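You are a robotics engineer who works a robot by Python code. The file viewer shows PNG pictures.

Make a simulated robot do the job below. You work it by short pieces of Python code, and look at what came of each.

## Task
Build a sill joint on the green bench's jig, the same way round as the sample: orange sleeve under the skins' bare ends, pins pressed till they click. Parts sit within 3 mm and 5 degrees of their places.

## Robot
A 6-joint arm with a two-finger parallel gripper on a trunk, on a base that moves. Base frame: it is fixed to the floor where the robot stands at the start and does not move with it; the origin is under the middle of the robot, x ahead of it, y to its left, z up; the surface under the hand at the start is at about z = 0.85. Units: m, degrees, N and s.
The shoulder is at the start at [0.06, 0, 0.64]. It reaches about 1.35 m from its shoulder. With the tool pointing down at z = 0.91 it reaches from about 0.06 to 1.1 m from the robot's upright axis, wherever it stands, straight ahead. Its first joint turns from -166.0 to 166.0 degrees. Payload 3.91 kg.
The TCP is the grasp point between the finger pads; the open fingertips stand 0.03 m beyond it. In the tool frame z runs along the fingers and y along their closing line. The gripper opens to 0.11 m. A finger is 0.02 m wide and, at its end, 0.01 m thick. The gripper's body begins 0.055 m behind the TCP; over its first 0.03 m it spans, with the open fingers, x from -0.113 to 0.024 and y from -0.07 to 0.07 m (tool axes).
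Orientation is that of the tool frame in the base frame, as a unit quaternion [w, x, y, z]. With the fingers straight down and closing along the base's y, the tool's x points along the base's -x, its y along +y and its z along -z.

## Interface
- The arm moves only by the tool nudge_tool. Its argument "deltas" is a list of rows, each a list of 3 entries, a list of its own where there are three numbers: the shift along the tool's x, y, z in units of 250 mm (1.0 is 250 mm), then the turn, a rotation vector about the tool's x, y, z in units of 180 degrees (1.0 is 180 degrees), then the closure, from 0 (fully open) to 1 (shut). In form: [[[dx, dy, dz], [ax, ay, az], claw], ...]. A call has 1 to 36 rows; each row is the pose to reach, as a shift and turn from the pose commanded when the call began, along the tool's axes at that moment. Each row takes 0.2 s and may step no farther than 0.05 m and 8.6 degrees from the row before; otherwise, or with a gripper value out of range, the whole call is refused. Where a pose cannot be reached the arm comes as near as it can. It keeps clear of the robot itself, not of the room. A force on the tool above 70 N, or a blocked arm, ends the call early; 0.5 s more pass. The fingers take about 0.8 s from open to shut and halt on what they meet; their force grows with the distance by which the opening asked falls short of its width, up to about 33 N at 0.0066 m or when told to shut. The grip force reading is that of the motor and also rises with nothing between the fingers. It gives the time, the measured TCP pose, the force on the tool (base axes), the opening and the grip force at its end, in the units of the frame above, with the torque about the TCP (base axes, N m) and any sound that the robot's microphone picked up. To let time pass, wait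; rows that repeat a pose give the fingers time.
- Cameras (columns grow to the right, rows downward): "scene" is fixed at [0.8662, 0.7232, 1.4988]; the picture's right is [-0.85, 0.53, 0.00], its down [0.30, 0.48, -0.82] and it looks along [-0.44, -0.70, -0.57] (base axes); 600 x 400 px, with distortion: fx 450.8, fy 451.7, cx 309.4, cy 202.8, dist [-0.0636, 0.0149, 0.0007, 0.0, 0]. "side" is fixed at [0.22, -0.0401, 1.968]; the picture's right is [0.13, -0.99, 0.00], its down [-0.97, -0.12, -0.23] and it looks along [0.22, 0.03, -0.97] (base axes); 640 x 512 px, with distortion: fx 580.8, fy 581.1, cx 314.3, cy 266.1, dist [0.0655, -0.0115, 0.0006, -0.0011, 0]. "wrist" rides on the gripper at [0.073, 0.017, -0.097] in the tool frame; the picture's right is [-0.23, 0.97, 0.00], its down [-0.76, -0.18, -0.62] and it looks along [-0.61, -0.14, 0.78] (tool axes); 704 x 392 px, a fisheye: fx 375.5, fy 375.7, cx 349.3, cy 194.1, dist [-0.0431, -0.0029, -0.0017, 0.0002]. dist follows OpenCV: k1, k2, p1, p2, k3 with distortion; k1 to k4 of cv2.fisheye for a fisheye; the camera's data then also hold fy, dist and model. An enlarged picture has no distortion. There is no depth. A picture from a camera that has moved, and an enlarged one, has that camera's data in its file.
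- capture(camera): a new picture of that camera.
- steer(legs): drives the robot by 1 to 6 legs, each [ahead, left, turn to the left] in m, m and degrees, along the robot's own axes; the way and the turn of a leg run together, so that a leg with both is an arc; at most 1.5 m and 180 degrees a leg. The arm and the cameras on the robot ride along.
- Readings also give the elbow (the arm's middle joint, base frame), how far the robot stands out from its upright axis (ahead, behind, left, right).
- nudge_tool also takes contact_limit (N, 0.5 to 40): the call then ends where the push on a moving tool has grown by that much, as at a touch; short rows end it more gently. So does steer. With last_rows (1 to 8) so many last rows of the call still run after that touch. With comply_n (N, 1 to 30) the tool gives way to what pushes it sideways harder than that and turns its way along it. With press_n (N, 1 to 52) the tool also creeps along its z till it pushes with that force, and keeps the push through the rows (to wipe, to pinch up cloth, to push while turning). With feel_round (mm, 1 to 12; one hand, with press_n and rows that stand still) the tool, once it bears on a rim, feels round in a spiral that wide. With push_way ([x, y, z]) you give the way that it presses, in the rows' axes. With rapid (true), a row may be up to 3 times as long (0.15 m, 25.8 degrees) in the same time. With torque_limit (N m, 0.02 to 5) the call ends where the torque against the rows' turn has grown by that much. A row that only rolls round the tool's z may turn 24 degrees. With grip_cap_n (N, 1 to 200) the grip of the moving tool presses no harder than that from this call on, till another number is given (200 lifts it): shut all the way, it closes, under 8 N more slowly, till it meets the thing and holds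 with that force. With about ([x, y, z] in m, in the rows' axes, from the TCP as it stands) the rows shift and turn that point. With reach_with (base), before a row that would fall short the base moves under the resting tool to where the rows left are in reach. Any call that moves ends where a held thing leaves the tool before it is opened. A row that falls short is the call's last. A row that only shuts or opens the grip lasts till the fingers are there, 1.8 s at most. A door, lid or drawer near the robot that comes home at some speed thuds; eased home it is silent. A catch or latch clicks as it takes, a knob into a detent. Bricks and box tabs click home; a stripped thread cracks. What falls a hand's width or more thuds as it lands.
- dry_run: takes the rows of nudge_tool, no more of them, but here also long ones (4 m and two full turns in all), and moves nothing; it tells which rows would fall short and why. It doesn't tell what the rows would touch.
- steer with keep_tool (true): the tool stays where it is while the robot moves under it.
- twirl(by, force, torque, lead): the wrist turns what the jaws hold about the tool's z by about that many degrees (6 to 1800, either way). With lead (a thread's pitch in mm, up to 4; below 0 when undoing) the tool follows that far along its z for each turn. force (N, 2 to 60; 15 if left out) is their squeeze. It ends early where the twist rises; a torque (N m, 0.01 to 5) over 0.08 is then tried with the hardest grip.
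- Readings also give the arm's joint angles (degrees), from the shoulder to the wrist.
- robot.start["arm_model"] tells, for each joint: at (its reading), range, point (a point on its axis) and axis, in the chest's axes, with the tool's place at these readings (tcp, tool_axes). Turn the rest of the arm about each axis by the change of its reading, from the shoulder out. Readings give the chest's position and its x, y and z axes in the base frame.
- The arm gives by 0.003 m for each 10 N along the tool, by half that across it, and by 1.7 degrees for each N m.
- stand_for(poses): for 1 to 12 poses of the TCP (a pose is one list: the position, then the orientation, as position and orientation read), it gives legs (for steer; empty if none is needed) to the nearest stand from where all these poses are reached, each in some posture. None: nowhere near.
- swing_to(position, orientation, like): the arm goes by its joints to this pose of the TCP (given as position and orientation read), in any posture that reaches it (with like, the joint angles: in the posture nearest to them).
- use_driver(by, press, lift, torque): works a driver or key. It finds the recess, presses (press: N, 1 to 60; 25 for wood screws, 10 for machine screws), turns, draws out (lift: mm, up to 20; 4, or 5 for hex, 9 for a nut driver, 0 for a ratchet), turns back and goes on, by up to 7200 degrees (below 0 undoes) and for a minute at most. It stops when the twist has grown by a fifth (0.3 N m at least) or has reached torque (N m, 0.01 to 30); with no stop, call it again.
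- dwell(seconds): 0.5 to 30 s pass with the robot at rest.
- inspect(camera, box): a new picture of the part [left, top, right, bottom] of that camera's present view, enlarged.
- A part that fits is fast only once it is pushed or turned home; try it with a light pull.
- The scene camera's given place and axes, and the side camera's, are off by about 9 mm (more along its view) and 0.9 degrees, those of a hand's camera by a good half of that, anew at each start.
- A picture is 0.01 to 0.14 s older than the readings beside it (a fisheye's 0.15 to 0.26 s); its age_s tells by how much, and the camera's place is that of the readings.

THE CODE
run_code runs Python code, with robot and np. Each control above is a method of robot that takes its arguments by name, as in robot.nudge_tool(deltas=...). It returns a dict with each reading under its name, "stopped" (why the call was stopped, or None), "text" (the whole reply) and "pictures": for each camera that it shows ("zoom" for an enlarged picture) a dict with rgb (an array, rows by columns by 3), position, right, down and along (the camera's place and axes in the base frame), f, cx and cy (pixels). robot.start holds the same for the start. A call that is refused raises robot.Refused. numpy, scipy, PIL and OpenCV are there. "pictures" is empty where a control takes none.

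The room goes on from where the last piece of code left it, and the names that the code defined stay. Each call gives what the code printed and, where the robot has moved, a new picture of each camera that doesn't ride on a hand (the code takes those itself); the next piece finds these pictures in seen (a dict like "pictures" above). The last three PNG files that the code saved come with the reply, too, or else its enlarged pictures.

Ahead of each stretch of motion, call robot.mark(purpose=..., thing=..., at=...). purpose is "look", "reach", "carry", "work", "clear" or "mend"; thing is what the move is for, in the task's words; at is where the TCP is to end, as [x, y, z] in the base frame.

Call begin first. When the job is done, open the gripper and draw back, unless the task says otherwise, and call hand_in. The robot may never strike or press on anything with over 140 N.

Request:
begin()

```text
The code runs in /workdir/runs/start0.
t: 0.0
position: [0.6542, -0.2543, 1.2038]
orientation: [-0.002, 0.0, 1.0, 0.001]
wrist_force: [0.0, 0.2, -0.1]
moment: [0.01, 0.02, -0.02]
grip_width: 0.1098
gripper_force: 0.0
joint angles: [23.3, 7.8, 0.0, 66.7, 0.0, 105.4, -23.3]
elbow: [0.1778, -0.0498, 1.2209]
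robot x, y, heading: [0.003, 0.0023, -0.1]
stands out: [0.771, 0.305, 0.305, 0.325]
chest position: [0.0627, -0.0, 0.6392]
chest axes: [[1.0, 0.0, -0.0034], [0.0, 1.0, 0.001], [0.0034, -0.001, 1.0]]
at 0 s; pictures: scene, side
```

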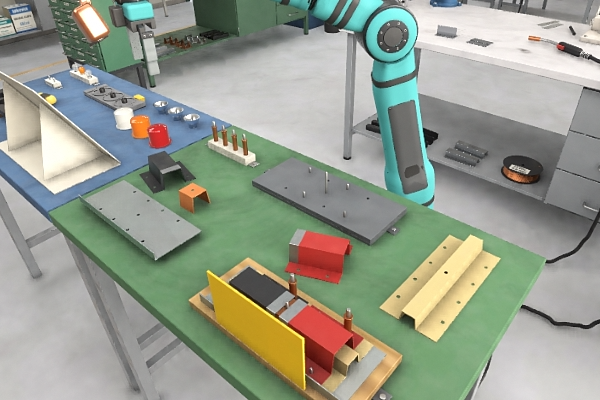

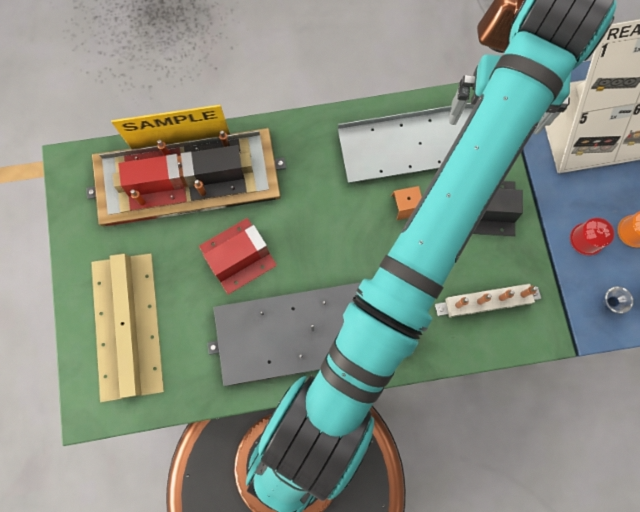

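```python
import os
from PIL import Image
print(robot.start.keys())
print(robot.start['arm_model'])
print({k:v for k,v in robot.start.items() if k not in ('pictures','arm_model')})
for c,p in robot.start['pictures'].items():
    print(c,{k:v for k,v in p.items() if k!='rgb'})
def save(p,name):
    Image.fromarray(np.asarray(p['rgb']).astype(np.uint8)).save(name)
r=robot.inspect(camera='scene',box=[180,245,420,400]); 
print(r['text']); print({k:v for k,v in r['pictures']['zoom'].items() if k!='rgb'}, r['pictures']['zoom']['rgb'].shape)
save(r['pictures']['zoom'],'a.png')
r=robot.inspect(camera='side',box=[80,95,300,235]); save(r['pictures']['zoom'],'b.png')
r=robot.capture(camera='wrist'); print(r['pictures'].keys()); save(r['pictures']['wrist'],'c.png')
print({k:v for k,v in r['pictures']['wrist'].items() if k!='rgb'})
```

```text
dict_keys(['stopped', 'text', 't', 'position', 'orientation', 'wrist_force', 'moment', 'grip_width', 'gripper_force', 'joint angles', 'elbow', 'robot x, y, heading', 'stands out', 'chest position', 'chest axes', 'pictures', 'arm_model'])
{'at': [23.29, 7.83, 0.0, 66.65, 0.05, 105.41, -23.29], 'range': [[-164.0, 164.0], [-84.0, 118.0], [0.0, 0.0], [2.0, 147.0], [-164.0, 164.0], [-115.0, 115.0], [-172.0, 172.0]], 'point': [[-0.0017, 0.0005, -0.1493], [-0.0022, 0.0007, 0.0007], [0.0195, -0.0087, 0.177], [0.1121, -0.0488, 0.5821], [0.2554, -0.1105, 0.6741], [0.5844, -0.2521, 0.7749], [0.5848, -0.2522, 0.7049]], 'axis': [[0.0034, -0.001, -1.0], [0.3953, 0.9185, 0.0004], [0.0, 0.0, 0.0], [0.3953, 0.9185, 0.0004], [0.8842, -0.3806, 0.2709], [0.3951, 0.9186, 0.0012], [0.0055, -0.0011, -1.0]], 'slides': [False, False, False, False, False, False, False], 'tcp': [0.5856, -0.2523, 0.5699], 'tool_axes': [[-1.0, -0.0004, -0.0055], [-0.0004, 1.0, -0.0011], [0.0055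, -0.0011, -1.0]]}
{'stopped': None, 'text': 't: 0.0\nposition: [0.6542, -0.2543, 1.2038]\norientation: [-0.002, 0.0, 1.0, 0.001]\nwrist_force: [0.0, 0.2, -0.1]\nmoment: [0.01, 0.02, -0.02]\ngrip_width: 0.1098\ngripper_force: 0.0\njoint angles: [23.3, 7.8, 0.0, 66.7, 0.0, 105.4, -23.3]\nelbow: [0.1778, -0.0498, 1.2209]\nrobot x, y, heading: [0.003, 0.0023, -0.1]\nstands out: [0.771, 0.305, 0.305, 0.325]\nchest position: [0.0627, -0.0, 0.6392]\nchest axes: [[1.0, 0.0, -0.0034], [0.0, 1.0, 0.001], [0.0034, -0.001, 1.0]]', 't': 0.0, 'position': [0.6542, -0.2543, 1.2038], 'orientation': [-0.002, 0.0, 1.0, 0.001], 'wrist_force': [0.0, 0.2, -0.1], 'moment': [0.01, 0.02, -0.02], 'grip_width': 0.1098, 'gripper_force': 0.0, 'joint angles': [23.3, 7.8, 0.0, 66.7, 0.0, 105.4, -23.3], 'elbow': [0.1778, -0.0498, 1.2209], 'robot x, y, heading': [0.003, 0.0023, -0.1], 'stands out': [0.771, 0.305, 0.305, 0.325], 'chest position': [0.0627, -0.0, 0.6392], 'chest axes': [[1.0, 0.0, -0.0034], [0.0, 1.0, 0.001], [0.0034, -0.001, 1.0]]}
scene {'position': array([0.8662, 0.7232, 1.4988]), 'right': array([-0.8479,  0.5302,  0.    ]), 'down': array([ 0.3007,  0.4809, -0.8236]), 'along': array([-0.4367, -0.6983, -0.5671]), 'f': 450.8, 'cx': 309.4, 'cy': 202.8, 'fy': 451.7, 'dist': array([-0.0636,  0.0149,  0.0007,  0.    ,  0.    ]), 'model': 'radial', 'age_s': 0.021}
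wrist {'position': array([ 0.5799, -0.2387,  1.3014]), 'right': array([0.2281, 0.9736, 0.001 ]), 'down': array([ 0.7629, -0.1793,  0.6211]), 'along': array([ 0.6049, -0.141 , -0.7838]), 'f': 375.5, 'cx': 349.3, 'cy': 194.1, 'fy': 375.7, 'dist': array([-0.0431, -0.0029, -0.0017,  0.0002]), 'model': 'fisheye', 'age_s': 0.169}
side {'position': array([ 0.22  , -0.0401,  1.968 ]), 'right': array([ 0.1282, -0.9917,  0.    ]), 'down': array([-0.9659, -0.1249, -0.2268]), 'along': array([ 0.2249,  0.0291, -0.974 ]), 'f': 580.8, 'cx': 314.3, 'cy': 266.1, 'fy': 581.1, 'dist': array([ 0.0655, -0.0115,  0.0006, -0.0011,  0.    ]), 'model': 'radial', 'age_s': 0.024}
2.46 times; it has an f, cx and cy of its own
{'position': array([0.8662, 0.7232, 1.4988]), 'right': array([-0.8479,  0.5302,  0.    ]), 'down': array([ 0.3007,  0.4809, -0.8236]), 'along': array([-0.4367, -0.6983, -0.5671]), 'f': 1109.8, 'cx': 323.6, 'cy': -100.2, 'age_s': 0.021} (396, 600, 3)
dict_keys(['wrist'])
{'position': array([ 0.5799, -0.2387,  1.3014]), 'right': array([0.2281, 0.9736, 0.001 ]), 'down': array([ 0.7629, -0.1793,  0.6211]), 'along': array([ 0.6049, -0.141 , -0.7838]), 'f': 375.5, 'cx': 349.3, 'cy': 194.1, 'fy': 375.7, 'dist': array([-0.0431, -0.0029, -0.0017,  0.0002]), 'model': 'fisheye', 'age_s': 0.169}
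at 0 s; pictures: a.png, b.png, c.png
```

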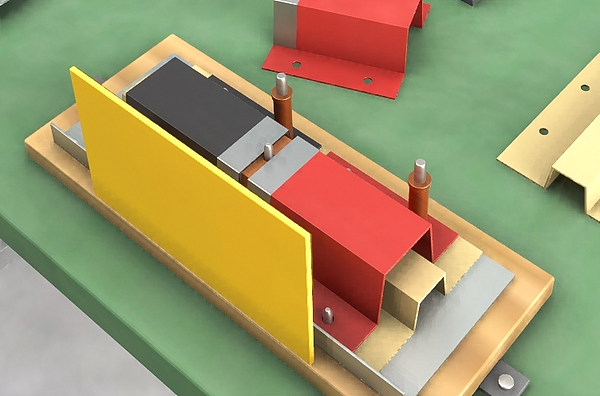

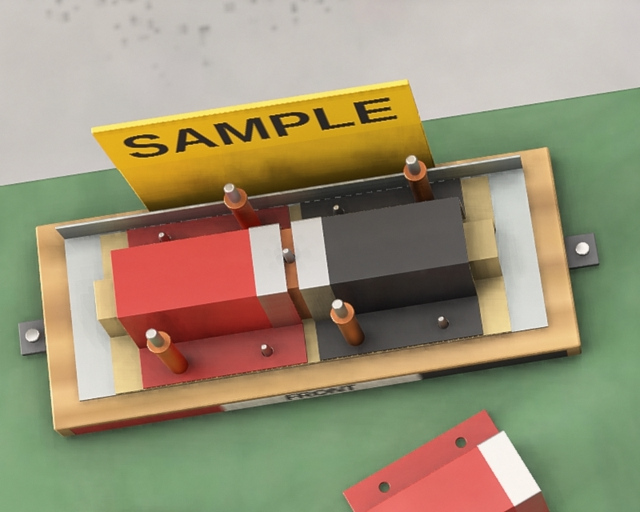

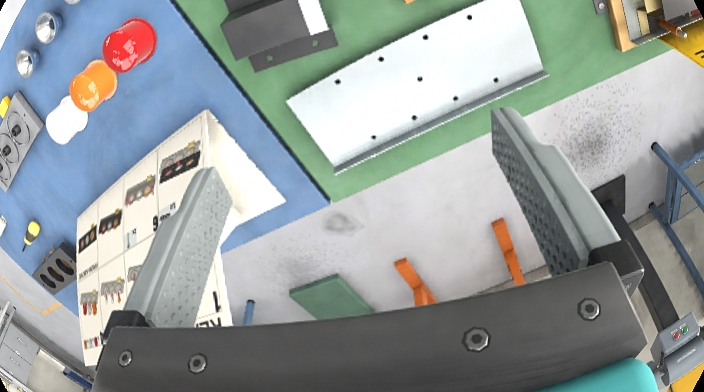

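```python
def zoom(cam,box,name):
    r=robot.inspect(camera=cam,box=box); p=r['pictures']['zoom']; save(p,name); return p
Z={}
Z['sc_jig']=zoom('scene',[245,150,425,270],'a.png')
Z['sc_left']=zoom('scene',[70,145,220,270],'b.png')
Z['sc_pins']=zoom('scene',[190,110,280,175],'c.png')
```

```text
at 0 s; pictures: a.png, b.png, c.png
```

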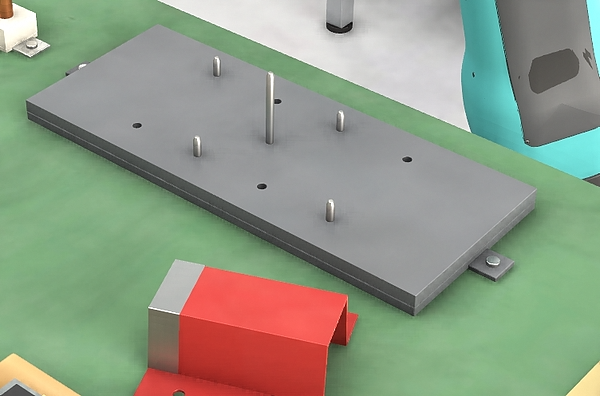

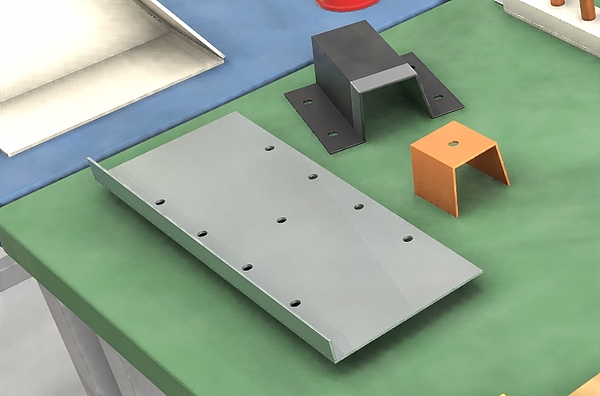

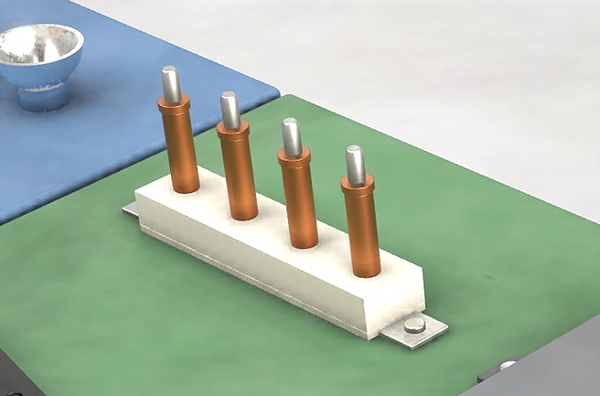

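```python
Z['sd_jig']=zoom('side',[200,270,370,400],'a.png')
Z['sd_chan']=zoom('side',[50,240,220,410],'b.png')
Z['sd_red']=zoom('side',[180,205,300,305],'c.png')
```

```text
at 0 s; pictures: a.png, b.png, c.png
```

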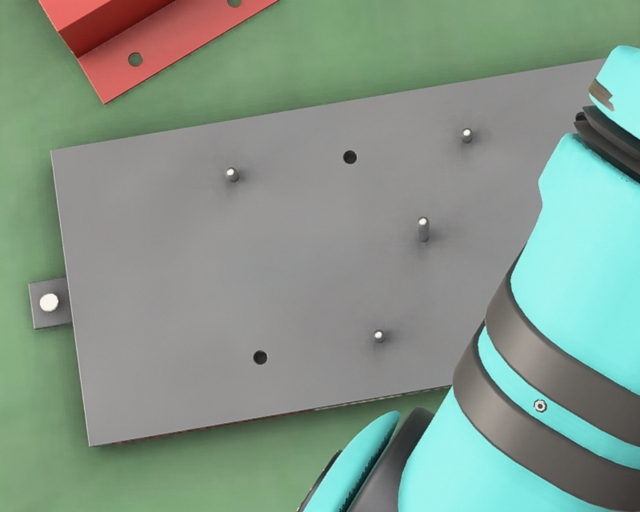

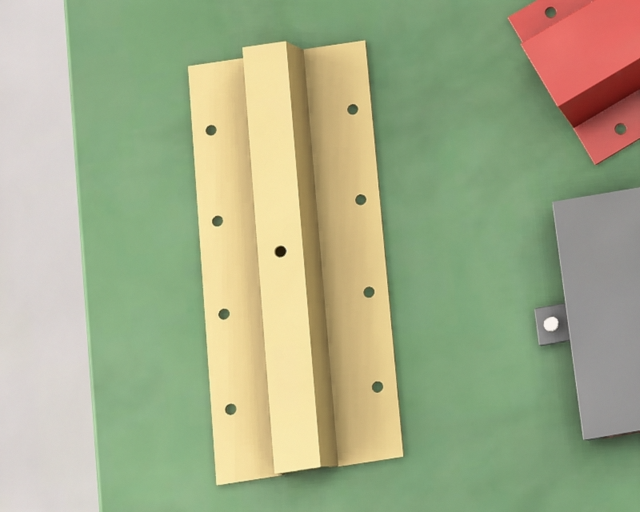

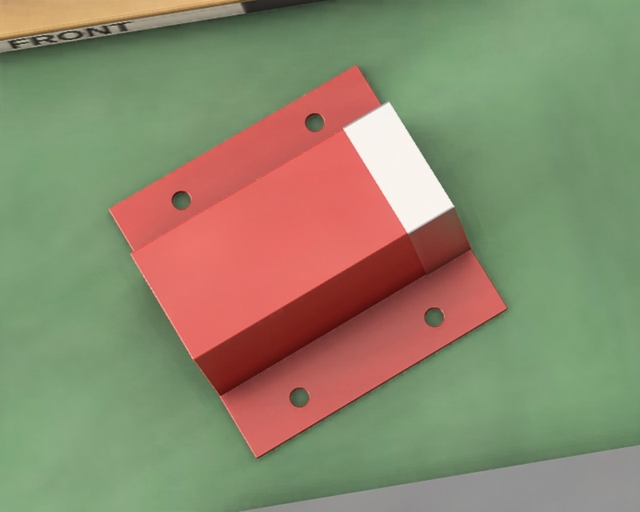

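```python
Z['sc_plate']=zoom('scene',[70,175,210,268],'a.png')
Z['sd_plate']=zoom('side',[330,90,480,230],'b.png')
Z['sd_right']=zoom('side',[425,160,565,330],'c.png')
```

```text
at 0 s; pictures: a.png, b.png, c.png
```

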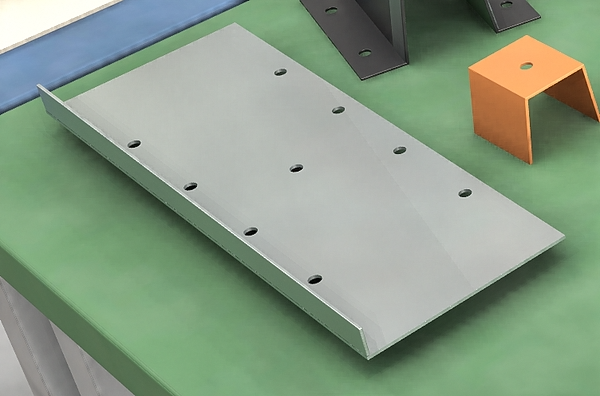

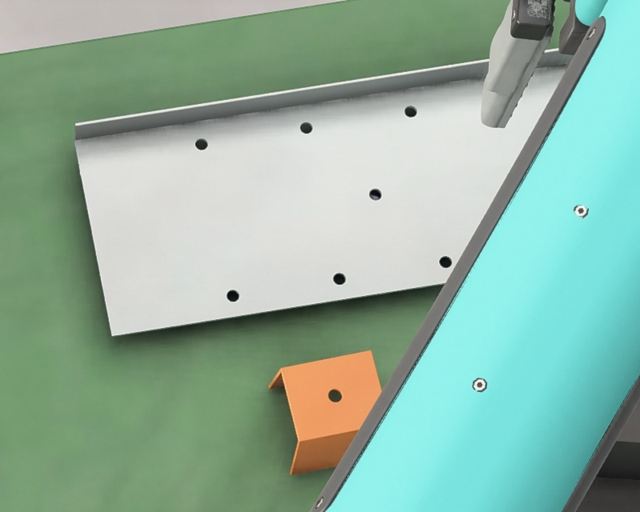

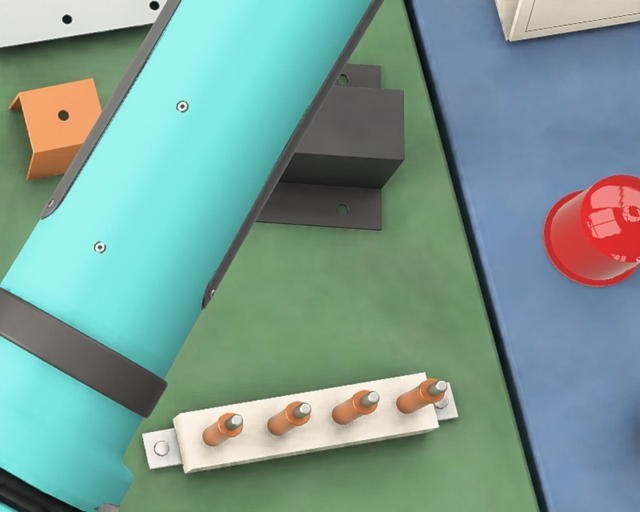

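```python
Z['sc_s1']=zoom('scene',[290,300,400,400],'a.png')
Z['sc_s2']=zoom('scene',[230,260,330,330],'b.png')
Z['sd_s1']=zoom('side',[135,125,245,215],'c.png')
```

```text
at 0 s; pictures: a.png, b.png, c.png
```

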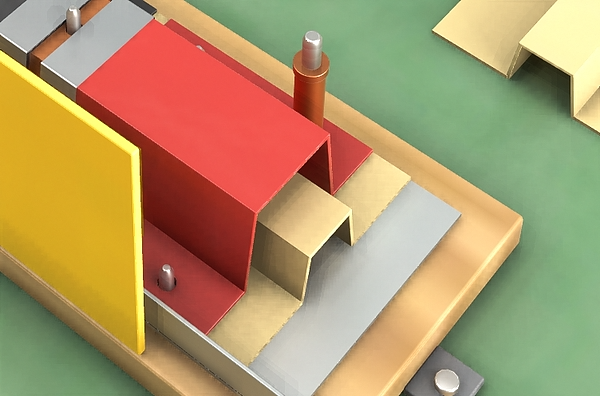

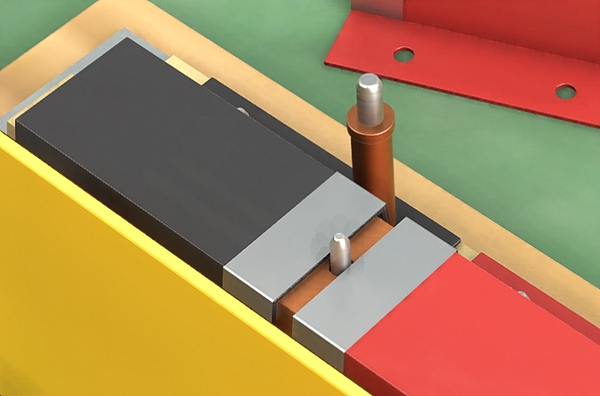

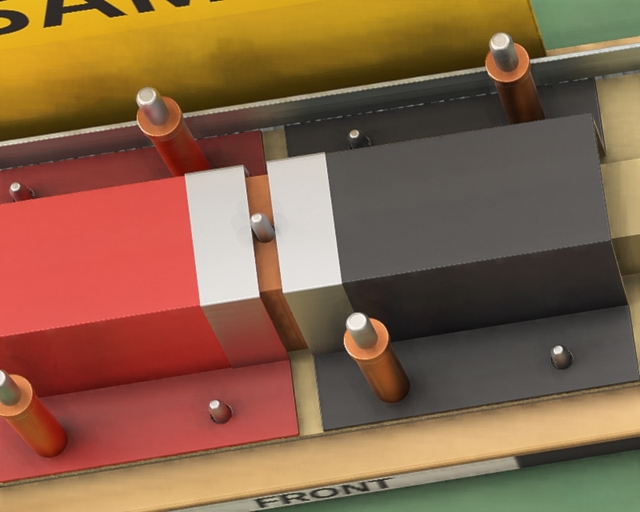

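```python
import cv2
from scipy.spatial.transform import Rotation as Rot
np.set_printoptions(precision=4,suppress=True,linewidth=160)
def ray(p,uv):
    u,v=uv
    x=(u-p['cx'])/p['f']; y=(v-p['cy'])/p.get('fy',p['f'])
    if 'dist' in p and p.get('model')=='fisheye':
        q=cv2.fisheye.undistortPoints(np.array([[[x,y]]],float),np.eye(3),np.array(p['dist'],float))[0,0]; x,y=q
    elif 'dist' in p:
        q=cv2.undistortPoints(np.array([[[x,y]]],float),np.eye(3),np.array(p['dist'],float))[0,0]; x,y=q
    d=x*np.array(p['right'])+y*np.array(p['down'])+np.array(p['along'])
    return np.array(p['position'],float),d/np.linalg.norm(d)
def tri(*obs):
    A=np.zeros((3,3));b=np.zeros(3);rs=[]
    for p,uv in obs:
        o,d=ray(p,uv);M=np.eye(3)-np.outer(d,d);A+=M;b+=M@o;rs.append((o,M))
    X=np.linalg.solve(A,b)
    return X,max(np.linalg.norm(M@(X-o)) for o,M in rs)
def onz(p,uv,z):
    o,d=ray(p,uv);return o+d*(z-o[2])/d[2]
T={
 'jig_hole_farL':(('sc_jig',(262,186)),('sd_jig',(349.5,157))),
 'jig_hole_nearL':(('sc_jig',(407,159.5)),('sd_jig',(260,357))),
 'jig_stud_farL_top':(('sc_jig',(331,200)),('sd_jig',(231,173))),
 'jig_stud_farR_top':(('sc_jig',(196.5,136)),('sd_jig',(467,133))),
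 'jig_stud_nearL_top':(('sc_jig',(340,111)),('sd_jig',(378.5,335))),
 'jig_mid_top':(('sc_jig',(270,72)),('sd_jig',(423,221))),
 'jig_mid_bot':(('sc_jig',(269.5,143)),('sd_jig',(424,238))),
 'jig_c_farL':(('sc_jig',(416,297)),('sd_jig',(51.5,151))),
 'jig_c_nearL':(('sc_jig',(537,190)),('sd_jig',(89.5,445))),
 'jig_bolt':(('sc_jig',(493,260)),('sd_jig',(49,302))),
 'pl_h_far1':(('sc_plate',(315,279.5)),('sd_plate',(201.5,144))),
 'pl_h_far2':(('sc_plate',(250.5,231.5)),('sd_plate',(306,128))),
 'pl_h_far3':(('sc_plate',(190.5,186.5)),('sd_plate',(410.5,111.5))),
 'pl_h_near1':(('sc_plate',(465,192.5)),('sd_plate',(233,296))),
 'pl_h_near2':(('sc_plate',(399.5,150)),('sd_plate',(339,279))),
 'pl_h_near3':(('sc_plate',(338,110)),('sd_plate',(445.5,262))),
 'pl_h_mid':(('sc_plate',(296,168.5)),('sd_plate',(375,194.5))),
 'pl_c_nearL':(('sc_plate',(565,236)),('sd_plate',(112,335))),
 'pl_fl_topL':(('sc_plate',(361,328)),('sd_plate',(75.5,125))),
 'pl_fl_botL':(('sc_plate',(368,358)),('sd_plate',(76,141))),
 'sl_hole':(('sc_plate',(526.5,66)),('sd_plate',(335,395.5))),
 'sl_c_farL':(('sc_plate',(526,98)),('sd_plate',(281,367))),
 'sl_c_nearL':(('sc_plate',(584,65)),('sd_plate',(299,441))),
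 'sl_foot_farL':(('sc_plate',(530,164)),('sd_plate',(269,388))),
 'pin1':(('sc_pins',(353,149)),('sd_right',(236,420))),
 'pin2':(('sc_pins',(290.5,121)),('sd_right',(304,409))),
 'pin3':(('sc_pins',(228,95)),('sd_right',(372,397))),
 'pin4':(('sc_pins',(168,69)),('sd_right',(440,386))),
}
for k,(a,b) in T.items():
    X,e=tri((Z[a[0]],a[1]),(Z[b[0]],b[1])); print(k,X,round(e,4))
```

```text
jig_hole_farL [0.3835 0.0189 0.9009] 0.0028
jig_hole_nearL [0.2803 0.0489 0.9039] 0.0013
jig_stud_farL_top [0.3655 0.0743 0.9157] 0.002
jig_stud_farR_top [ 0.4012 -0.0378  0.9173] 0.0041
jig_stud_nearL_top [ 0.2979 -0.0075  0.9207] 0.0027
jig_mid_top [ 0.3497 -0.0227  0.9623] 0.0035
jig_mid_bot [ 0.3489 -0.0228  0.9017] 0.0031
jig_c_farL [0.3663 0.1671 0.8961] 0.0003
jig_c_nearL [0.2274 0.1248 0.9029] 0.0006
jig_bolt [0.2931 0.1573 0.8895] 0.0001
pl_h_far1 [ 0.7707 -0.0908  0.8872] 0.0063
pl_h_far2 [ 0.7883 -0.1471  0.8877] 0.0071
pl_h_far3 [ 0.8059 -0.2035  0.8883] 0.0077
pl_h_near1 [ 0.6827 -0.1172  0.8909] 0.0066
pl_h_near2 [ 0.7004 -0.1732  0.8915] 0.0074
pl_h_near3 [ 0.7181 -0.2295  0.8918] 0.008
pl_h_mid [ 0.7532 -0.1883  0.8896] 0.0076
pl_c_nearL [ 0.6512 -0.0548  0.8902] 0.0054
pl_fl_topL [ 0.7645 -0.0209  0.9034] 0.0059
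pl_fl_botL [ 0.7648 -0.0219  0.8837] 0.0058
sl_hole [ 0.6227 -0.1736  0.9203] 0.0071
sl_c_farL [ 0.6344 -0.1441  0.9197] 0.0066
sl_c_nearL [ 0.5951 -0.1573  0.9207] 0.0068
sl_foot_farL [ 0.6385 -0.1432  0.8769] 0.0069
pin1 [ 0.4326 -0.2841  0.9702] 0.0084
pin2 [ 0.4444 -0.3226  0.9708] 0.0089
pin3 [ 0.4571 -0.3615  0.9709] 0.0095
pin4 [ 0.4694 -0.4005  0.9712] 0.0104
at 0 s; pictures: none, as the robot has not moved
```

```python
Z['w0_plate']=zoom('wrist',[280,0,560,180],'a.png')
print({k:v for k,v in Z['w0_plate'].items() if k!='rgb'},Z['w0_plate']['rgb'].shape)
Z['w0_blk']=zoom('wrist',[210,0,350,80],'b.png')
print({k:v for k,v in Z['w0_blk'].items() if k!='rgb'},Z['w0_blk']['rgb'].shape)
Z['sc_grip']=zoom('scene',[60,0,200,100],'c.png')
```

```text
{'position': array([ 0.5799, -0.2387,  1.3014]), 'right': array([0.2281, 0.9736, 0.001 ]), 'down': array([ 0.7629, -0.1793,  0.6211]), 'along': array([ 0.6049, -0.141 , -0.7838]), 'f': 746.1, 'cx': 155.8, 'cy': 618.4, 'age_s': 0.169} (704, 704, 3)
{'position': array([ 0.5799, -0.2387,  1.3014]), 'right': array([0.2281, 0.9736, 0.001 ]), 'down': array([ 0.7629, -0.1793,  0.6211]), 'along': array([ 0.6049, -0.141 , -0.7838]), 'f': 1585.2, 'cx': 700.3, 'cy': 1088.8, 'age_s': 0.169} (704, 704, 3)
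at 0 s; pictures: a.png, b.png, c.png
```

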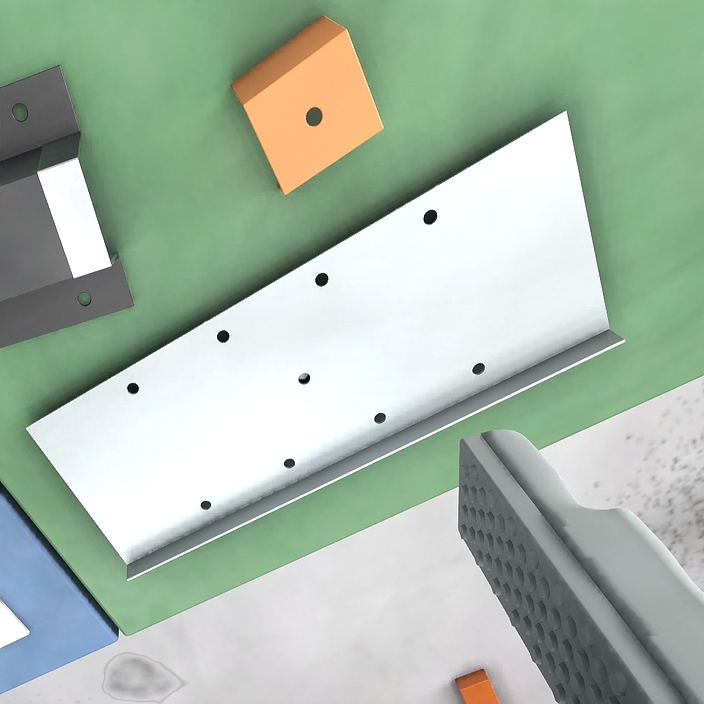

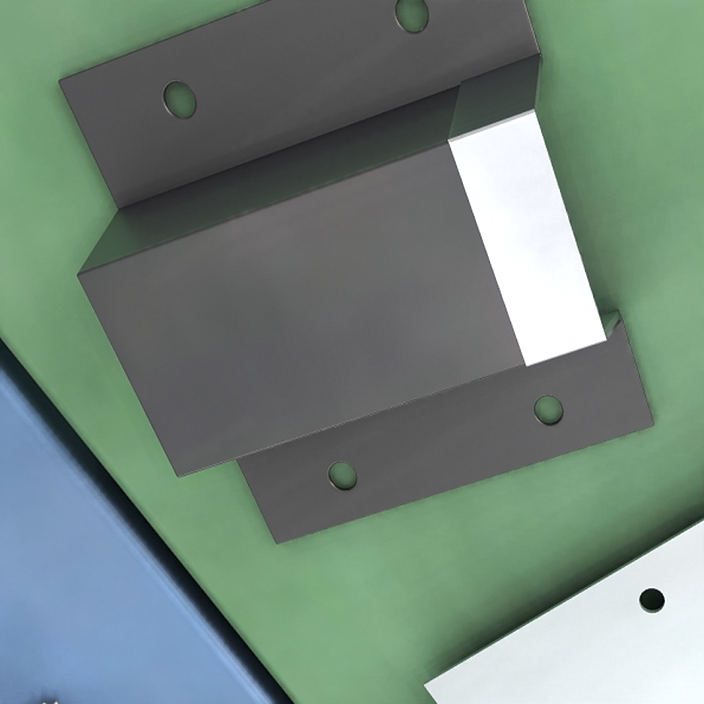

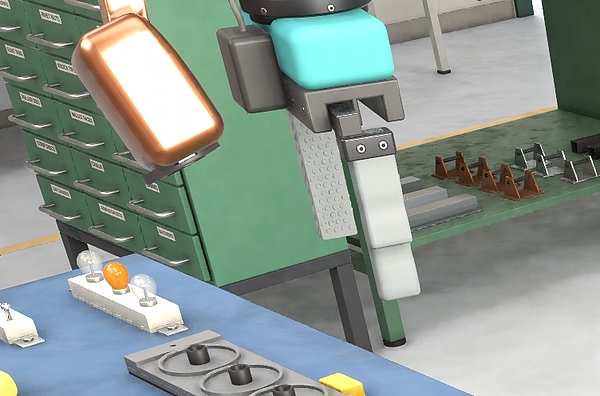

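```python
from scipy import ndimage as ndi, optimize as opt
from PIL import ImageDraw
NOM={c:robot.start['pictures'][c] for c in ('scene','side','wrist')}
SIZE={'scene':(600,400),'side':(640,512),'wrist':(704,392)}
CORR={c:np.zeros(6) for c in NOM}   # rotvec (cam frame), shift (cam frame)
def axes(p):
    R=np.array([p['right'],p['down'],p['along']],float).T
    U,_,Vt=np.linalg.svd(R); return U@Vt
def campose(p,cam,corr=None):
    c=CORR[cam] if corr is None else corr
    R=axes(p); return R@Rot.from_rotvec(c[:3]).as_matrix(), np.array(p['position'],float)+R@c[3:]
def proj(p,cam,X,corr=None):
    R,t=campose(p,cam,corr); X=np.asarray(X,float); q=(X.reshape(-1,3)-t)@R
    xy=q[:,:2]/q[:,2:]
    if 'dist' in p:
        k=p['dist']; r2=(xy**2).sum(1,keepdims=True)
        if p['model']=='fisheye':
            r=np.sqrt(r2); th=np.arctan(r); xy=xy/r*th*(1+k[0]*th**2+k[1]*th**4+k[2]*th**6+k[3]*th**8)
        else:
            x,y=xy[:,:1],xy[:,1:]; s=1+k[0]*r2+k[1]*r2**2
            xy=np.hstack([x*s+2*k[2]*x*y+k[3]*(r2+2*x*x),y*s+k[2]*(r2+2*y*y)+2*k[3]*x*y])
    uv=xy*[p['f'],p.get('fy',p['f'])]+[p['cx'],p['cy']]
    return uv[0] if X.ndim==1 else uv
def cray(p,cam,uv):
    o,d=ray(p,uv); R0=axes(p); R,t=campose(p,cam); return t,R@(R0.T@d)
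def conz(p,cam,uv,z):
    o,d=cray(p,cam,uv); return o+d*(z-o[2])/d[2]
def zoom_uv(cam,uv,w):
    W,H=SIZE[cam]; h=w*H/W if cam!='wrist' else w
    l=min(max(uv[0]-w/2,0),W-w); t=min(max(uv[1]-h/2,0),H-h)
    r=robot.inspect(camera=cam,box=[int(round(l)),int(round(t)),int(round(l+w)),int(round(t+h))])
    p=r['pictures']['zoom']; p['cam']=cam; return p
def crop(p,uv,s=40,k=4):
    im=np.asarray(p['rgb']).astype(np.uint8)
    M=np.array([[k,0,-(uv[0]-s)*k],[0,k,-(uv[1]-s)*k]],float)
    return cv2.warpAffine(im,M,(2*s*k,2*s*k),flags=cv2.INTER_CUBIC),M
def montage(ims,name,n=4):
    h,w=ims[0].shape[:2]; rows=(len(ims)+n-1)//n
    out=np.zeros((rows*h,n*w,3),np.uint8)
    for i,im in enumerate(ims): out[i//n*h:i//n*h+h,i%n*w:i%n*w+w]=im
    Image.fromarray(out).save(name)
p1=zoom_uv('scene',(140,235),100); p2=zoom_uv('side',(400,150),106); p3=zoom_uv('wrist',(420,60),80)
print([(p['f'],p['rgb'].shape) for p in (p1,p2,p3)])
save(p1,'a.png');save(p2,'b.png');save(p3,'c.png')
```

```text
[(2626.8, (396, 600, 3)), (3520.7, (512, 640, 3)), (2626.2, (704, 704, 3))]
at 0 s; pictures: a.png, b.png, c.png
```

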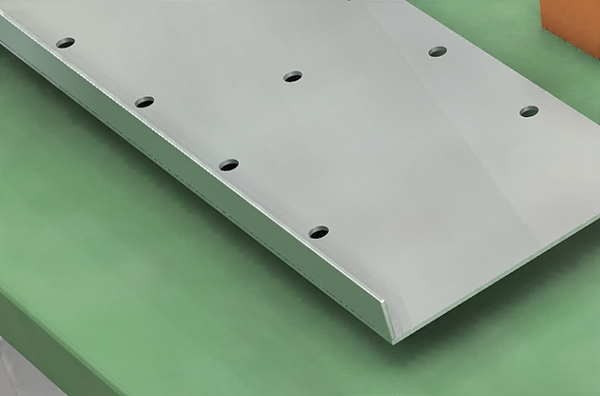

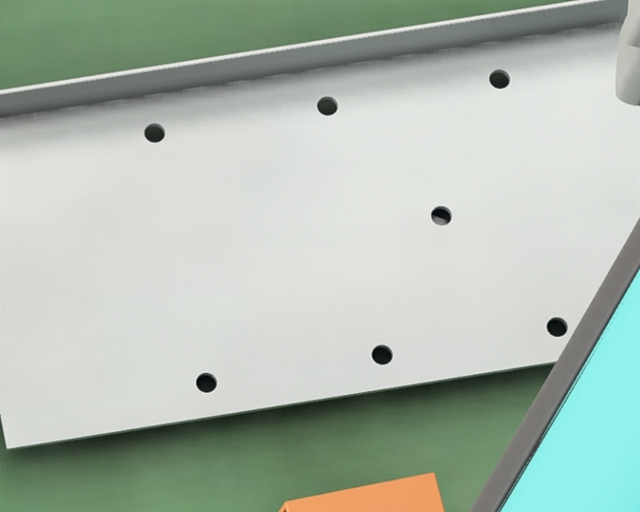

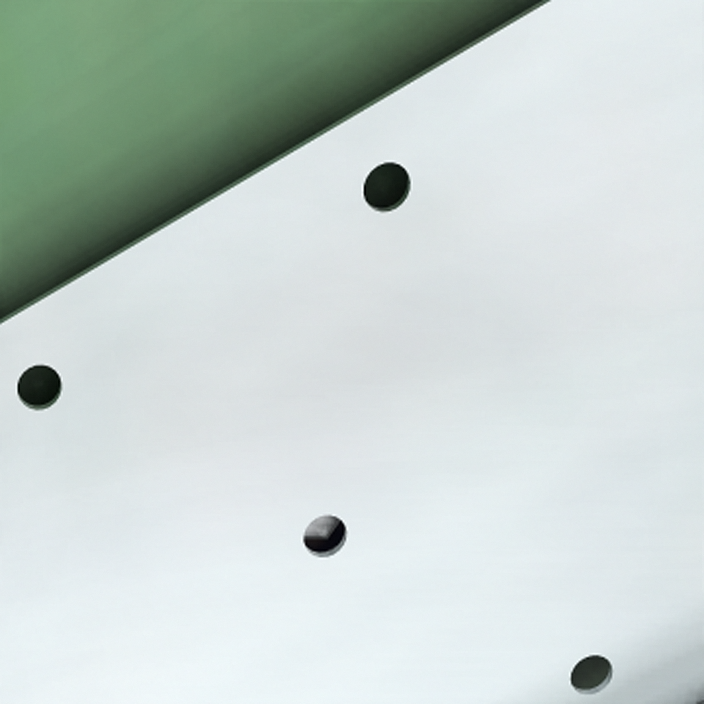

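```python
for k,p in Z.items(): p['cam']={'sc':'scene','sd':'side','w0':'wrist'}[k[:2]]
SH=dict(u1=0.0295,u2=0.0885,b=0.046,hs=0.016,hm=0.061,ch_h=0.03,sk_h=0.048,sl_h=0.044,su=0.0295,pin_d=0.04)
BODY=dict(jig=[0.349,-0.0227,0.90,-72.5],plate=[0.753,-0.188,0.889,-72.6],sleeve=[0.6227,-0.1736,0.92,-71.],
          chan=[0.33,0.34,0.88,12.],red=[0.47,0.13,0.88,-50.],blk=[0.59,-0.33,0.88,-85.],rack=[0.451,-0.342,0.97,-72.5])
BODY={k:np.array(v,float) for k,v in BODY.items()}
def local(name,S):
    b,f=name.split('.')
    U={'1':-S['u2'],'2':-S['u1'],'3':S['u1'],'4':S['u2']}
    if b in('red','blk') and f[0] in 'fn': return np.array([{'1':-1,'2':1}[f[1]]*(S['u2']-S['u1'])/2,S['b']*(1 if f[0]=='f' else -1),0])
    if b=='rack': return np.array([(int(f[1])-2.5)*S['pin_d'],0,0])
    if f[0] in 'fn': return np.array([U[f[1]],S['b']*(1 if f[0]=='f' else -1),S['hs'] if f.endswith('s') else 0])
    if f=='m': return np.array([0,0,{'chan':S['ch_h'],'jig':S['hm']}.get(b,0)])
    raise KeyError(name)
def Rz(a): return Rot.from_euler('z',a,degrees=True).as_matrix()
def bw(b,x,B=None):
    q=(B or BODY)[b]; return np.asarray(x,float)@Rz(q[3]).T+q[:3]
def world(name,S=None,B=None):
    b=name.split('.')[0]
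    return bw(b,local(name,S or SH),B)
OBS=[]  # (name,pic,uv,sigma_px)
def add(name,p,uv,s=1.0): OBS.append((name,p,np.array(uv,float),s))
for n,a,b in [('jig.f2','jig_hole_farL',0),('jig.n1','jig_hole_nearL',0),('jig.f1s','jig_stud_farL_top',0),('jig.f3s','jig_stud_farR_top',0),('jig.n2s','jig_stud_nearL_top',0),('jig.m','jig_mid_top',0),
   ('plate.f1','pl_h_far1',0),('plate.f2','pl_h_far2',0),('plate.f3','pl_h_far3',0),('plate.n1','pl_h_near1',0),('plate.n2','pl_h_near2',0),('plate.n3','pl_h_near3',0),('plate.m','pl_h_mid',0),('sleeve.m','sl_hole',0),
   ('rack.p1','pin1',0),('rack.p2','pin2',0),('rack.p3','pin3',0),('rack.p4','pin4',0)]:
    for k,uv in T[a]: add(n,Z[k],uv,1.5)
for n,uv in {'plate.n1':(430,217),'plate.n2':(321.5,279.5),'plate.n3':(223,336.5),'plate.n4':(133,388),'plate.f1':(478.5,368.5),'plate.f2':(380,418),'plate.f3':(289.5,463.5),'plate.f4':(205.5,505),'plate.m':(304,378.5),'sleeve.m':(314,116.5)}.items(): add(n,Z['w0_plate'],uv)
for n,uv in {'blk.n2':(179.5,99),'blk.n1':(411.5,14),'blk.f2':(342.5,475.5),'blk.f1':(548,409.5)}.items(): add(n,Z['w0_blk'],uv)
add('blk.f2',Z['sc_left'],(308,102));add('blk.f1',Z['sc_left'],(332.5,134));add('blk.n1',Z['sc_left'],(437,97))
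add('blk.f2',Z['sd_right'],(343,79));add('blk.n2',Z['sd_right'],(343,209))
for n,uv in {'red.f1':(181,200),'red.f2':(314.5,122),'red.n1':(299,397),'red.n2':(434,317)}.items(): add(n,Z['sd_red'],uv)
add('red.f2',Z['sc_s2'],(403.5,54));add('red.f1',Z['sc_s2'],(566,92))
for n,uv in {'chan.f1':(230.5,409),'chan.f2':(224,314),'chan.f3':(217.5,221),'chan.f4':(211,130),'chan.n1':(377.5,387),'chan.n2':(369,292),'chan.n3':(360.5,199.5),'chan.n4':(352.5,109),'chan.m':(280,251.5)}.items(): add(n,Z['sd_chan'],uv)
PRI={'scene':(0.9,0.009),'side':(0.9,0.009),'wrist':(0.5,0.005)}
FIXSH=set()
def BA(verbose=True):
    cams=list(CORR); sk=[k for k in SH if k not in FIXSH]; bs=[b for b in BODY if any(o[0].startswith(b+'.') for o in OBS)]
    x0=np.concatenate([CORR[c] for c in cams]+[[SH[k] for k in sk]]+[BODY[b] for b in bs])
    pre=[]
    for n,p,uv,s in OBS:
        o,d=ray(p,uv); R0=axes(p); pre.append((R0,o,R0.T@d,p['f']*(1/(R0.T@d)[2])/s))
    S0=dict(SH); B0={b:BODY[b].copy() for b in bs}
    def un(x):
        C={c:x[6*i:6*i+6] for i,c in enumerate(cams)}; i=6*len(cams)
        S=dict(SH); S.update(dict(zip(sk,x[i:i+len(sk)]))); i+=len(sk)
        B={b:x[i+4*j:i+4*j+4] for j,b in enumerate(bs)}; return C,S,B
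    def res(x,raw=False):
        C,S,B=un(x); RC={c:Rot.from_rotvec(C[c][:3]).as_matrix() for c in cams}; r=[]; rr=[]
        RB={b:Rz(B[b][3]) for b in bs}
        for (n,p,uv,s),(R0,o,dc,w) in zip(OBS,pre):
            c=p['cam']; b=n.split('.')[0]; X=RB[b]@local(n,S)+B[b][:3]
            q=RC[c].T@(R0.T@(X-o)-C[c][3:]); L=np.linalg.norm(q); e=q/L-dc
            sig=np.hypot(1/w,p.get('floor',0.00008)/L)
            r.append(e/sig); rr.append(np.linalg.norm(e)*L)
        if raw: return np.array(rr)
        for c in cams:
            r.append(C[c][:3]/np.radians(PRI[c][0]/1.5)); r.append(C[c][3:]/(PRI[c][1]*np.array([.6,.6,1.])))
        r.append(np.array([(S[k]-S0[k])/0.05 for k in sk]))
        for b in bs: r.append((B[b]-B0[b])/[.2,.2,.2,60])
        return np.concatenate(r)
    sol=opt.least_squares(res,x0,x_scale='jac',loss='soft_l1',f_scale=2.)
    C,S,B=un(sol.x); CORR.update({c:v.copy() for c,v in C.items()}); SH.update(S); BODY.update({b:v.copy() for b,v in B.items()})
    sd=np.sqrt(np.diag(np.linalg.inv(sol.jac.T@sol.jac))); Cs,Ss,Bs=un(sd); rr=res(sol.x,True)
    if verbose:
        for c in cams: print(c,np.degrees(CORR[c][:3]).round(2),(CORR[c][3:]*1e3).round(1),'+-',np.degrees(Cs[c][:3]).round(2),(Cs[c][3:]*1e3).round(1))
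        print({k:round(float(SH[k])*1e3,2) for k in SH})
        for b in bs: print(b,BODY[b],'+-',Bs[b])
        print('rms mm',np.sqrt((rr**2).mean())*1e3,'worst',[(OBS[i][0],OBS[i][1]['cam'],round(rr[i]*1e3,2)) for i in np.argsort(-rr)[:6]])
    return rr
Z['sc_chan']=zoom('scene',[370,225,520,350],'a.png');Z['sc_chan']['cam']='scene'
rr=BA()
```

```text
scene [-1.35  0.03  0.75] [1.7 1.9 9.7] +- [0.24 0.22 0.24] [4.3 4.6 7.5]
side [-0.12  0.01 -0.11] [  1.1  -3.3 -10. ] +- [0.22 0.22 0.24] [4.3 4.4 6.8]
wrist [-0.17 -0.01  0.03] [ 0.3 -0.2 -0.1] +- [0.27 0.25 0.23] [2.8 2.7 4.1]
{'u1': 30.13, 'u2': 90.38, 'b': 46.14, 'hs': 16.37, 'hm': 60.7, 'ch_h': 25.42, 'sk_h': 48.0, 'sl_h': 44.0, 'su': 29.5, 'pin_d': 42.08}
jig [  0.3507  -0.0214   0.8707 -72.9037] +- [0.0037 0.0034 0.0055 0.358 ]
plate [  0.7596  -0.19     0.8684 -72.8897] +- [0.0042 0.0033 0.0054 0.2675]
sleeve [  0.6282  -0.1756   0.8953 -71.    ] +- [ 0.0037  0.0032  0.0053 60.    ]
chan [ 0.3155  0.3349  0.8544 16.1097] +- [0.0041 0.0051 0.007  0.2953]
red [  0.4799   0.1463   0.8541 -50.863 ] +- [0.0035 0.0039 0.0052 0.3041]
blk [  0.6459  -0.3387   0.8543 -86.4847] +- [0.0039 0.0038 0.0058 0.2743]
rack [  0.4522  -0.3516   0.937  -72.9498] +- [0.0037 0.0039 0.0055 0.4702]
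rms mm 0.268946599040416 worst [('blk.f2', 'scene', np.float64(1.08)), ('blk.n1', 'scene', np.float64(0.63)), ('jig.f1s', 'side', np.float64(0.55)), ('sleeve.m', 'scene', np.float64(0.44)), ('blk.f1', 'scene', np.float64(0.43)), ('jig.n1', 'scene', np.float64(0.42))]
at 0 s; pictures: a.png
```

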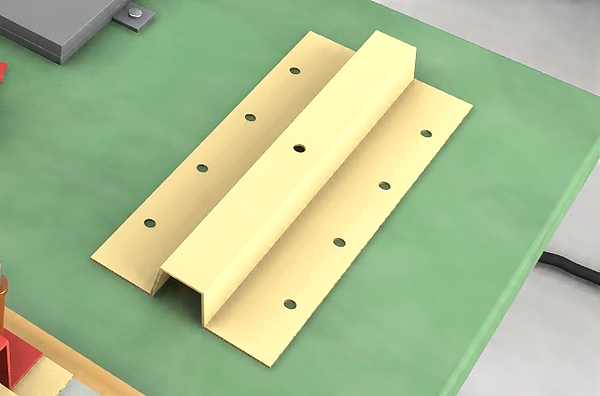

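```python
for n,uv in {'chan.f4':(290,304),'chan.f3':(339,242),'chan.f2':(384.5,186),'chan.f1':(426,133.5),'chan.n4':(150,223),'chan.n3':(202,168),'chan.n2':(250,117.5),'chan.n1':(294.5,71),'chan.m':(299.5,148.5)}.items(): add(n,Z['sc_chan'],uv)
rr=BA(False)
def findhole(p,X,r=0.00375,search=0.002,Rb=np.eye(3)):
    """top rim of a hole near X in picture p -> (uv, radius, rms, tile)"""
    cam=p['cam']; im=ndi.gaussian_filter(np.asarray(p['rgb'],float),(0.6,0.6,0))
    def samp(uv): return np.stack([ndi.map_coordinates(im[...,c],[uv[...,1],uv[...,0]],order=1,mode='nearest') for c in range(3)],-1)
    th=np.linspace(0,2*np.pi,72,endpoint=False); D=np.stack([np.cos(th),np.sin(th),0*th],1)@Rb.T
    X=np.array(X,float)
    best=None
    for dx in np.arange(-search,search+1e-6,0.0004):
        for dy in np.arange(-search,search+1e-6,0.0004):
            C=X+Rb@[dx,dy,0]; a=samp(proj(p,cam,C+D*r*0.8)); b=samp(proj(p,cam,C+D*r*1.25))
            s=np.sqrt(np.linalg.norm(a-b,axis=1)).mean()-0.5*np.sqrt(np.linalg.norm(b-np.median(b,0),axis=1)).mean()
            if best is None or s>best[0]: best=(s,C)
    C=best[1]
    for it in range(3):
        rs=np.linspace(r*1.45,r*0.55,60)
        P=C+D[:,None,:]*rs[None,:,None]; v=samp(proj(p,cam,P.reshape(-1,3)).reshape(72,60,2))
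        bg=v[:,:8].mean(1,keepdims=True); d=np.linalg.norm(v-bg,axis=2); g=np.gradient(d,axis=1)
        E=[]
        for i in range(72):
            gi=g[i]; m=gi[6:-2].max()
            js=[j for j in range(6,58) if gi[j]>=gi[j-1] and gi[j]>=gi[j+1] and gi[j]>0.35*m]
            if not js: continue
            j=js[0]; den=gi[j-1]-2*gi[j]+gi[j+1]; jj=j+(0.5*(gi[j-1]-gi[j+1])/den if den<0 else 0)
            E.append(np.interp(jj,np.arange(60),rs)*np.array([np.cos(th[i]),np.sin(th[i])]))
        E=np.array(E)
        s=opt.least_squares(lambda q:(np.linalg.norm(E-q[:2],axis=1)-q[2])*1e3,[0,0,r],loss='cauchy',f_scale=0.1,x_scale=1e-3)
        C=C+Rb@[s.x[0],s.x[1],0]
    uv=proj(p,cam,C); ring=proj(p,cam,C+D*s.x[2]); sz=int(np.abs(ring-uv).max()*1.7)+2
    k=80/sz; M=np.array([[k,0,80-uv[0]*k],[0,k,80-uv[1]*k]])
    t=cv2.warpAffine(np.asarray(p['rgb']).astype(np.uint8),M,(160,160),flags=cv2.INTER_CUBIC)
    for q in ring[::3]@M[:,:2].T+M[:,2]: cv2.circle(t,(int(round(q[0])),int(round(q[1]))),1,(255,0,255),-1)
    return uv,s.x[2],np.median(np.abs(s.fun)),t
def inside(p,uv,m=25):
    H,W=p['rgb'].shape[:2]; return m<uv[0]<W-m and m<uv[1]<H-m
def measure(cam,names,full=None,w=None,pts=None,search=0.002,r=0.00375,Rb=np.eye(3)):
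    full=full or NOM[cam]; pics=[]; out=[]; tiles=[]
    for n in names:
        X=world(n) if pts is None else pts[n]
        p=None
        for q in pics:
            if inside(q,proj(q,cam,X),max(40,1.8*r*q['f']/np.linalg.norm(X-q['position']))): p=q
        if p is None:
            uv=proj(full,cam,X)
            ww=w or {'scene':100,'side':106,'wrist':110}[cam]
            if not(-60<uv[0]<SIZE[cam][0]+60 and -60<uv[1]<SIZE[cam][1]+60): print('out',n); continue
            p=zoom_uv(cam,uv,ww); pics.append(p)
            if not inside(p,proj(p,cam,X)): print('out',n); continue
        uv,rad,e,t=findhole(p,X,r=r,search=search,Rb=Rb)
        cv2.putText(t,f'{n} {cam[:2]}',(2,12),0,0.4,(0,0,255),1); cv2.putText(t,f'{rad*2e3:.2f} {e:.2f}',(2,154),0,0.4,(0,0,255),1)
        out.append((n,p,uv,rad,e)); tiles.append(t)
    return out,tiles
H8=['f1','f2','f3','f4','n1','n2','n3','n4']
o1,t1=measure('scene',['plate.'+h for h in H8+['m']]+['chan.'+h for h in H8+['m']]+['jig.f2','jig.f4','jig.n1','jig.n3','sleeve.m','red.f1','red.f2','blk.f1','blk.f2','blk.n1'])
o2,t2=measure('side',['plate.'+h for h in ['f1','f2','f3','n1','n2','m']]+['chan.'+h for h in H8+['m']]+['jig.f2','jig.n1','sleeve.m','red.f1','red.f2','red.n1','red.n2','blk.n2'])
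o3,t3=measure('wrist',['plate.'+h for h in H8+['m']]+['sleeve.m','blk.f1','blk.f2','blk.n1','blk.n2'])
montage(t1,'a.png',7);montage(t2,'b.png',6);montage(t3,'c.png',5)
```

```text
out sleeve.m
out blk.n1
out blk.n2
at 0 s; pictures: a.png, b.png, c.png
```

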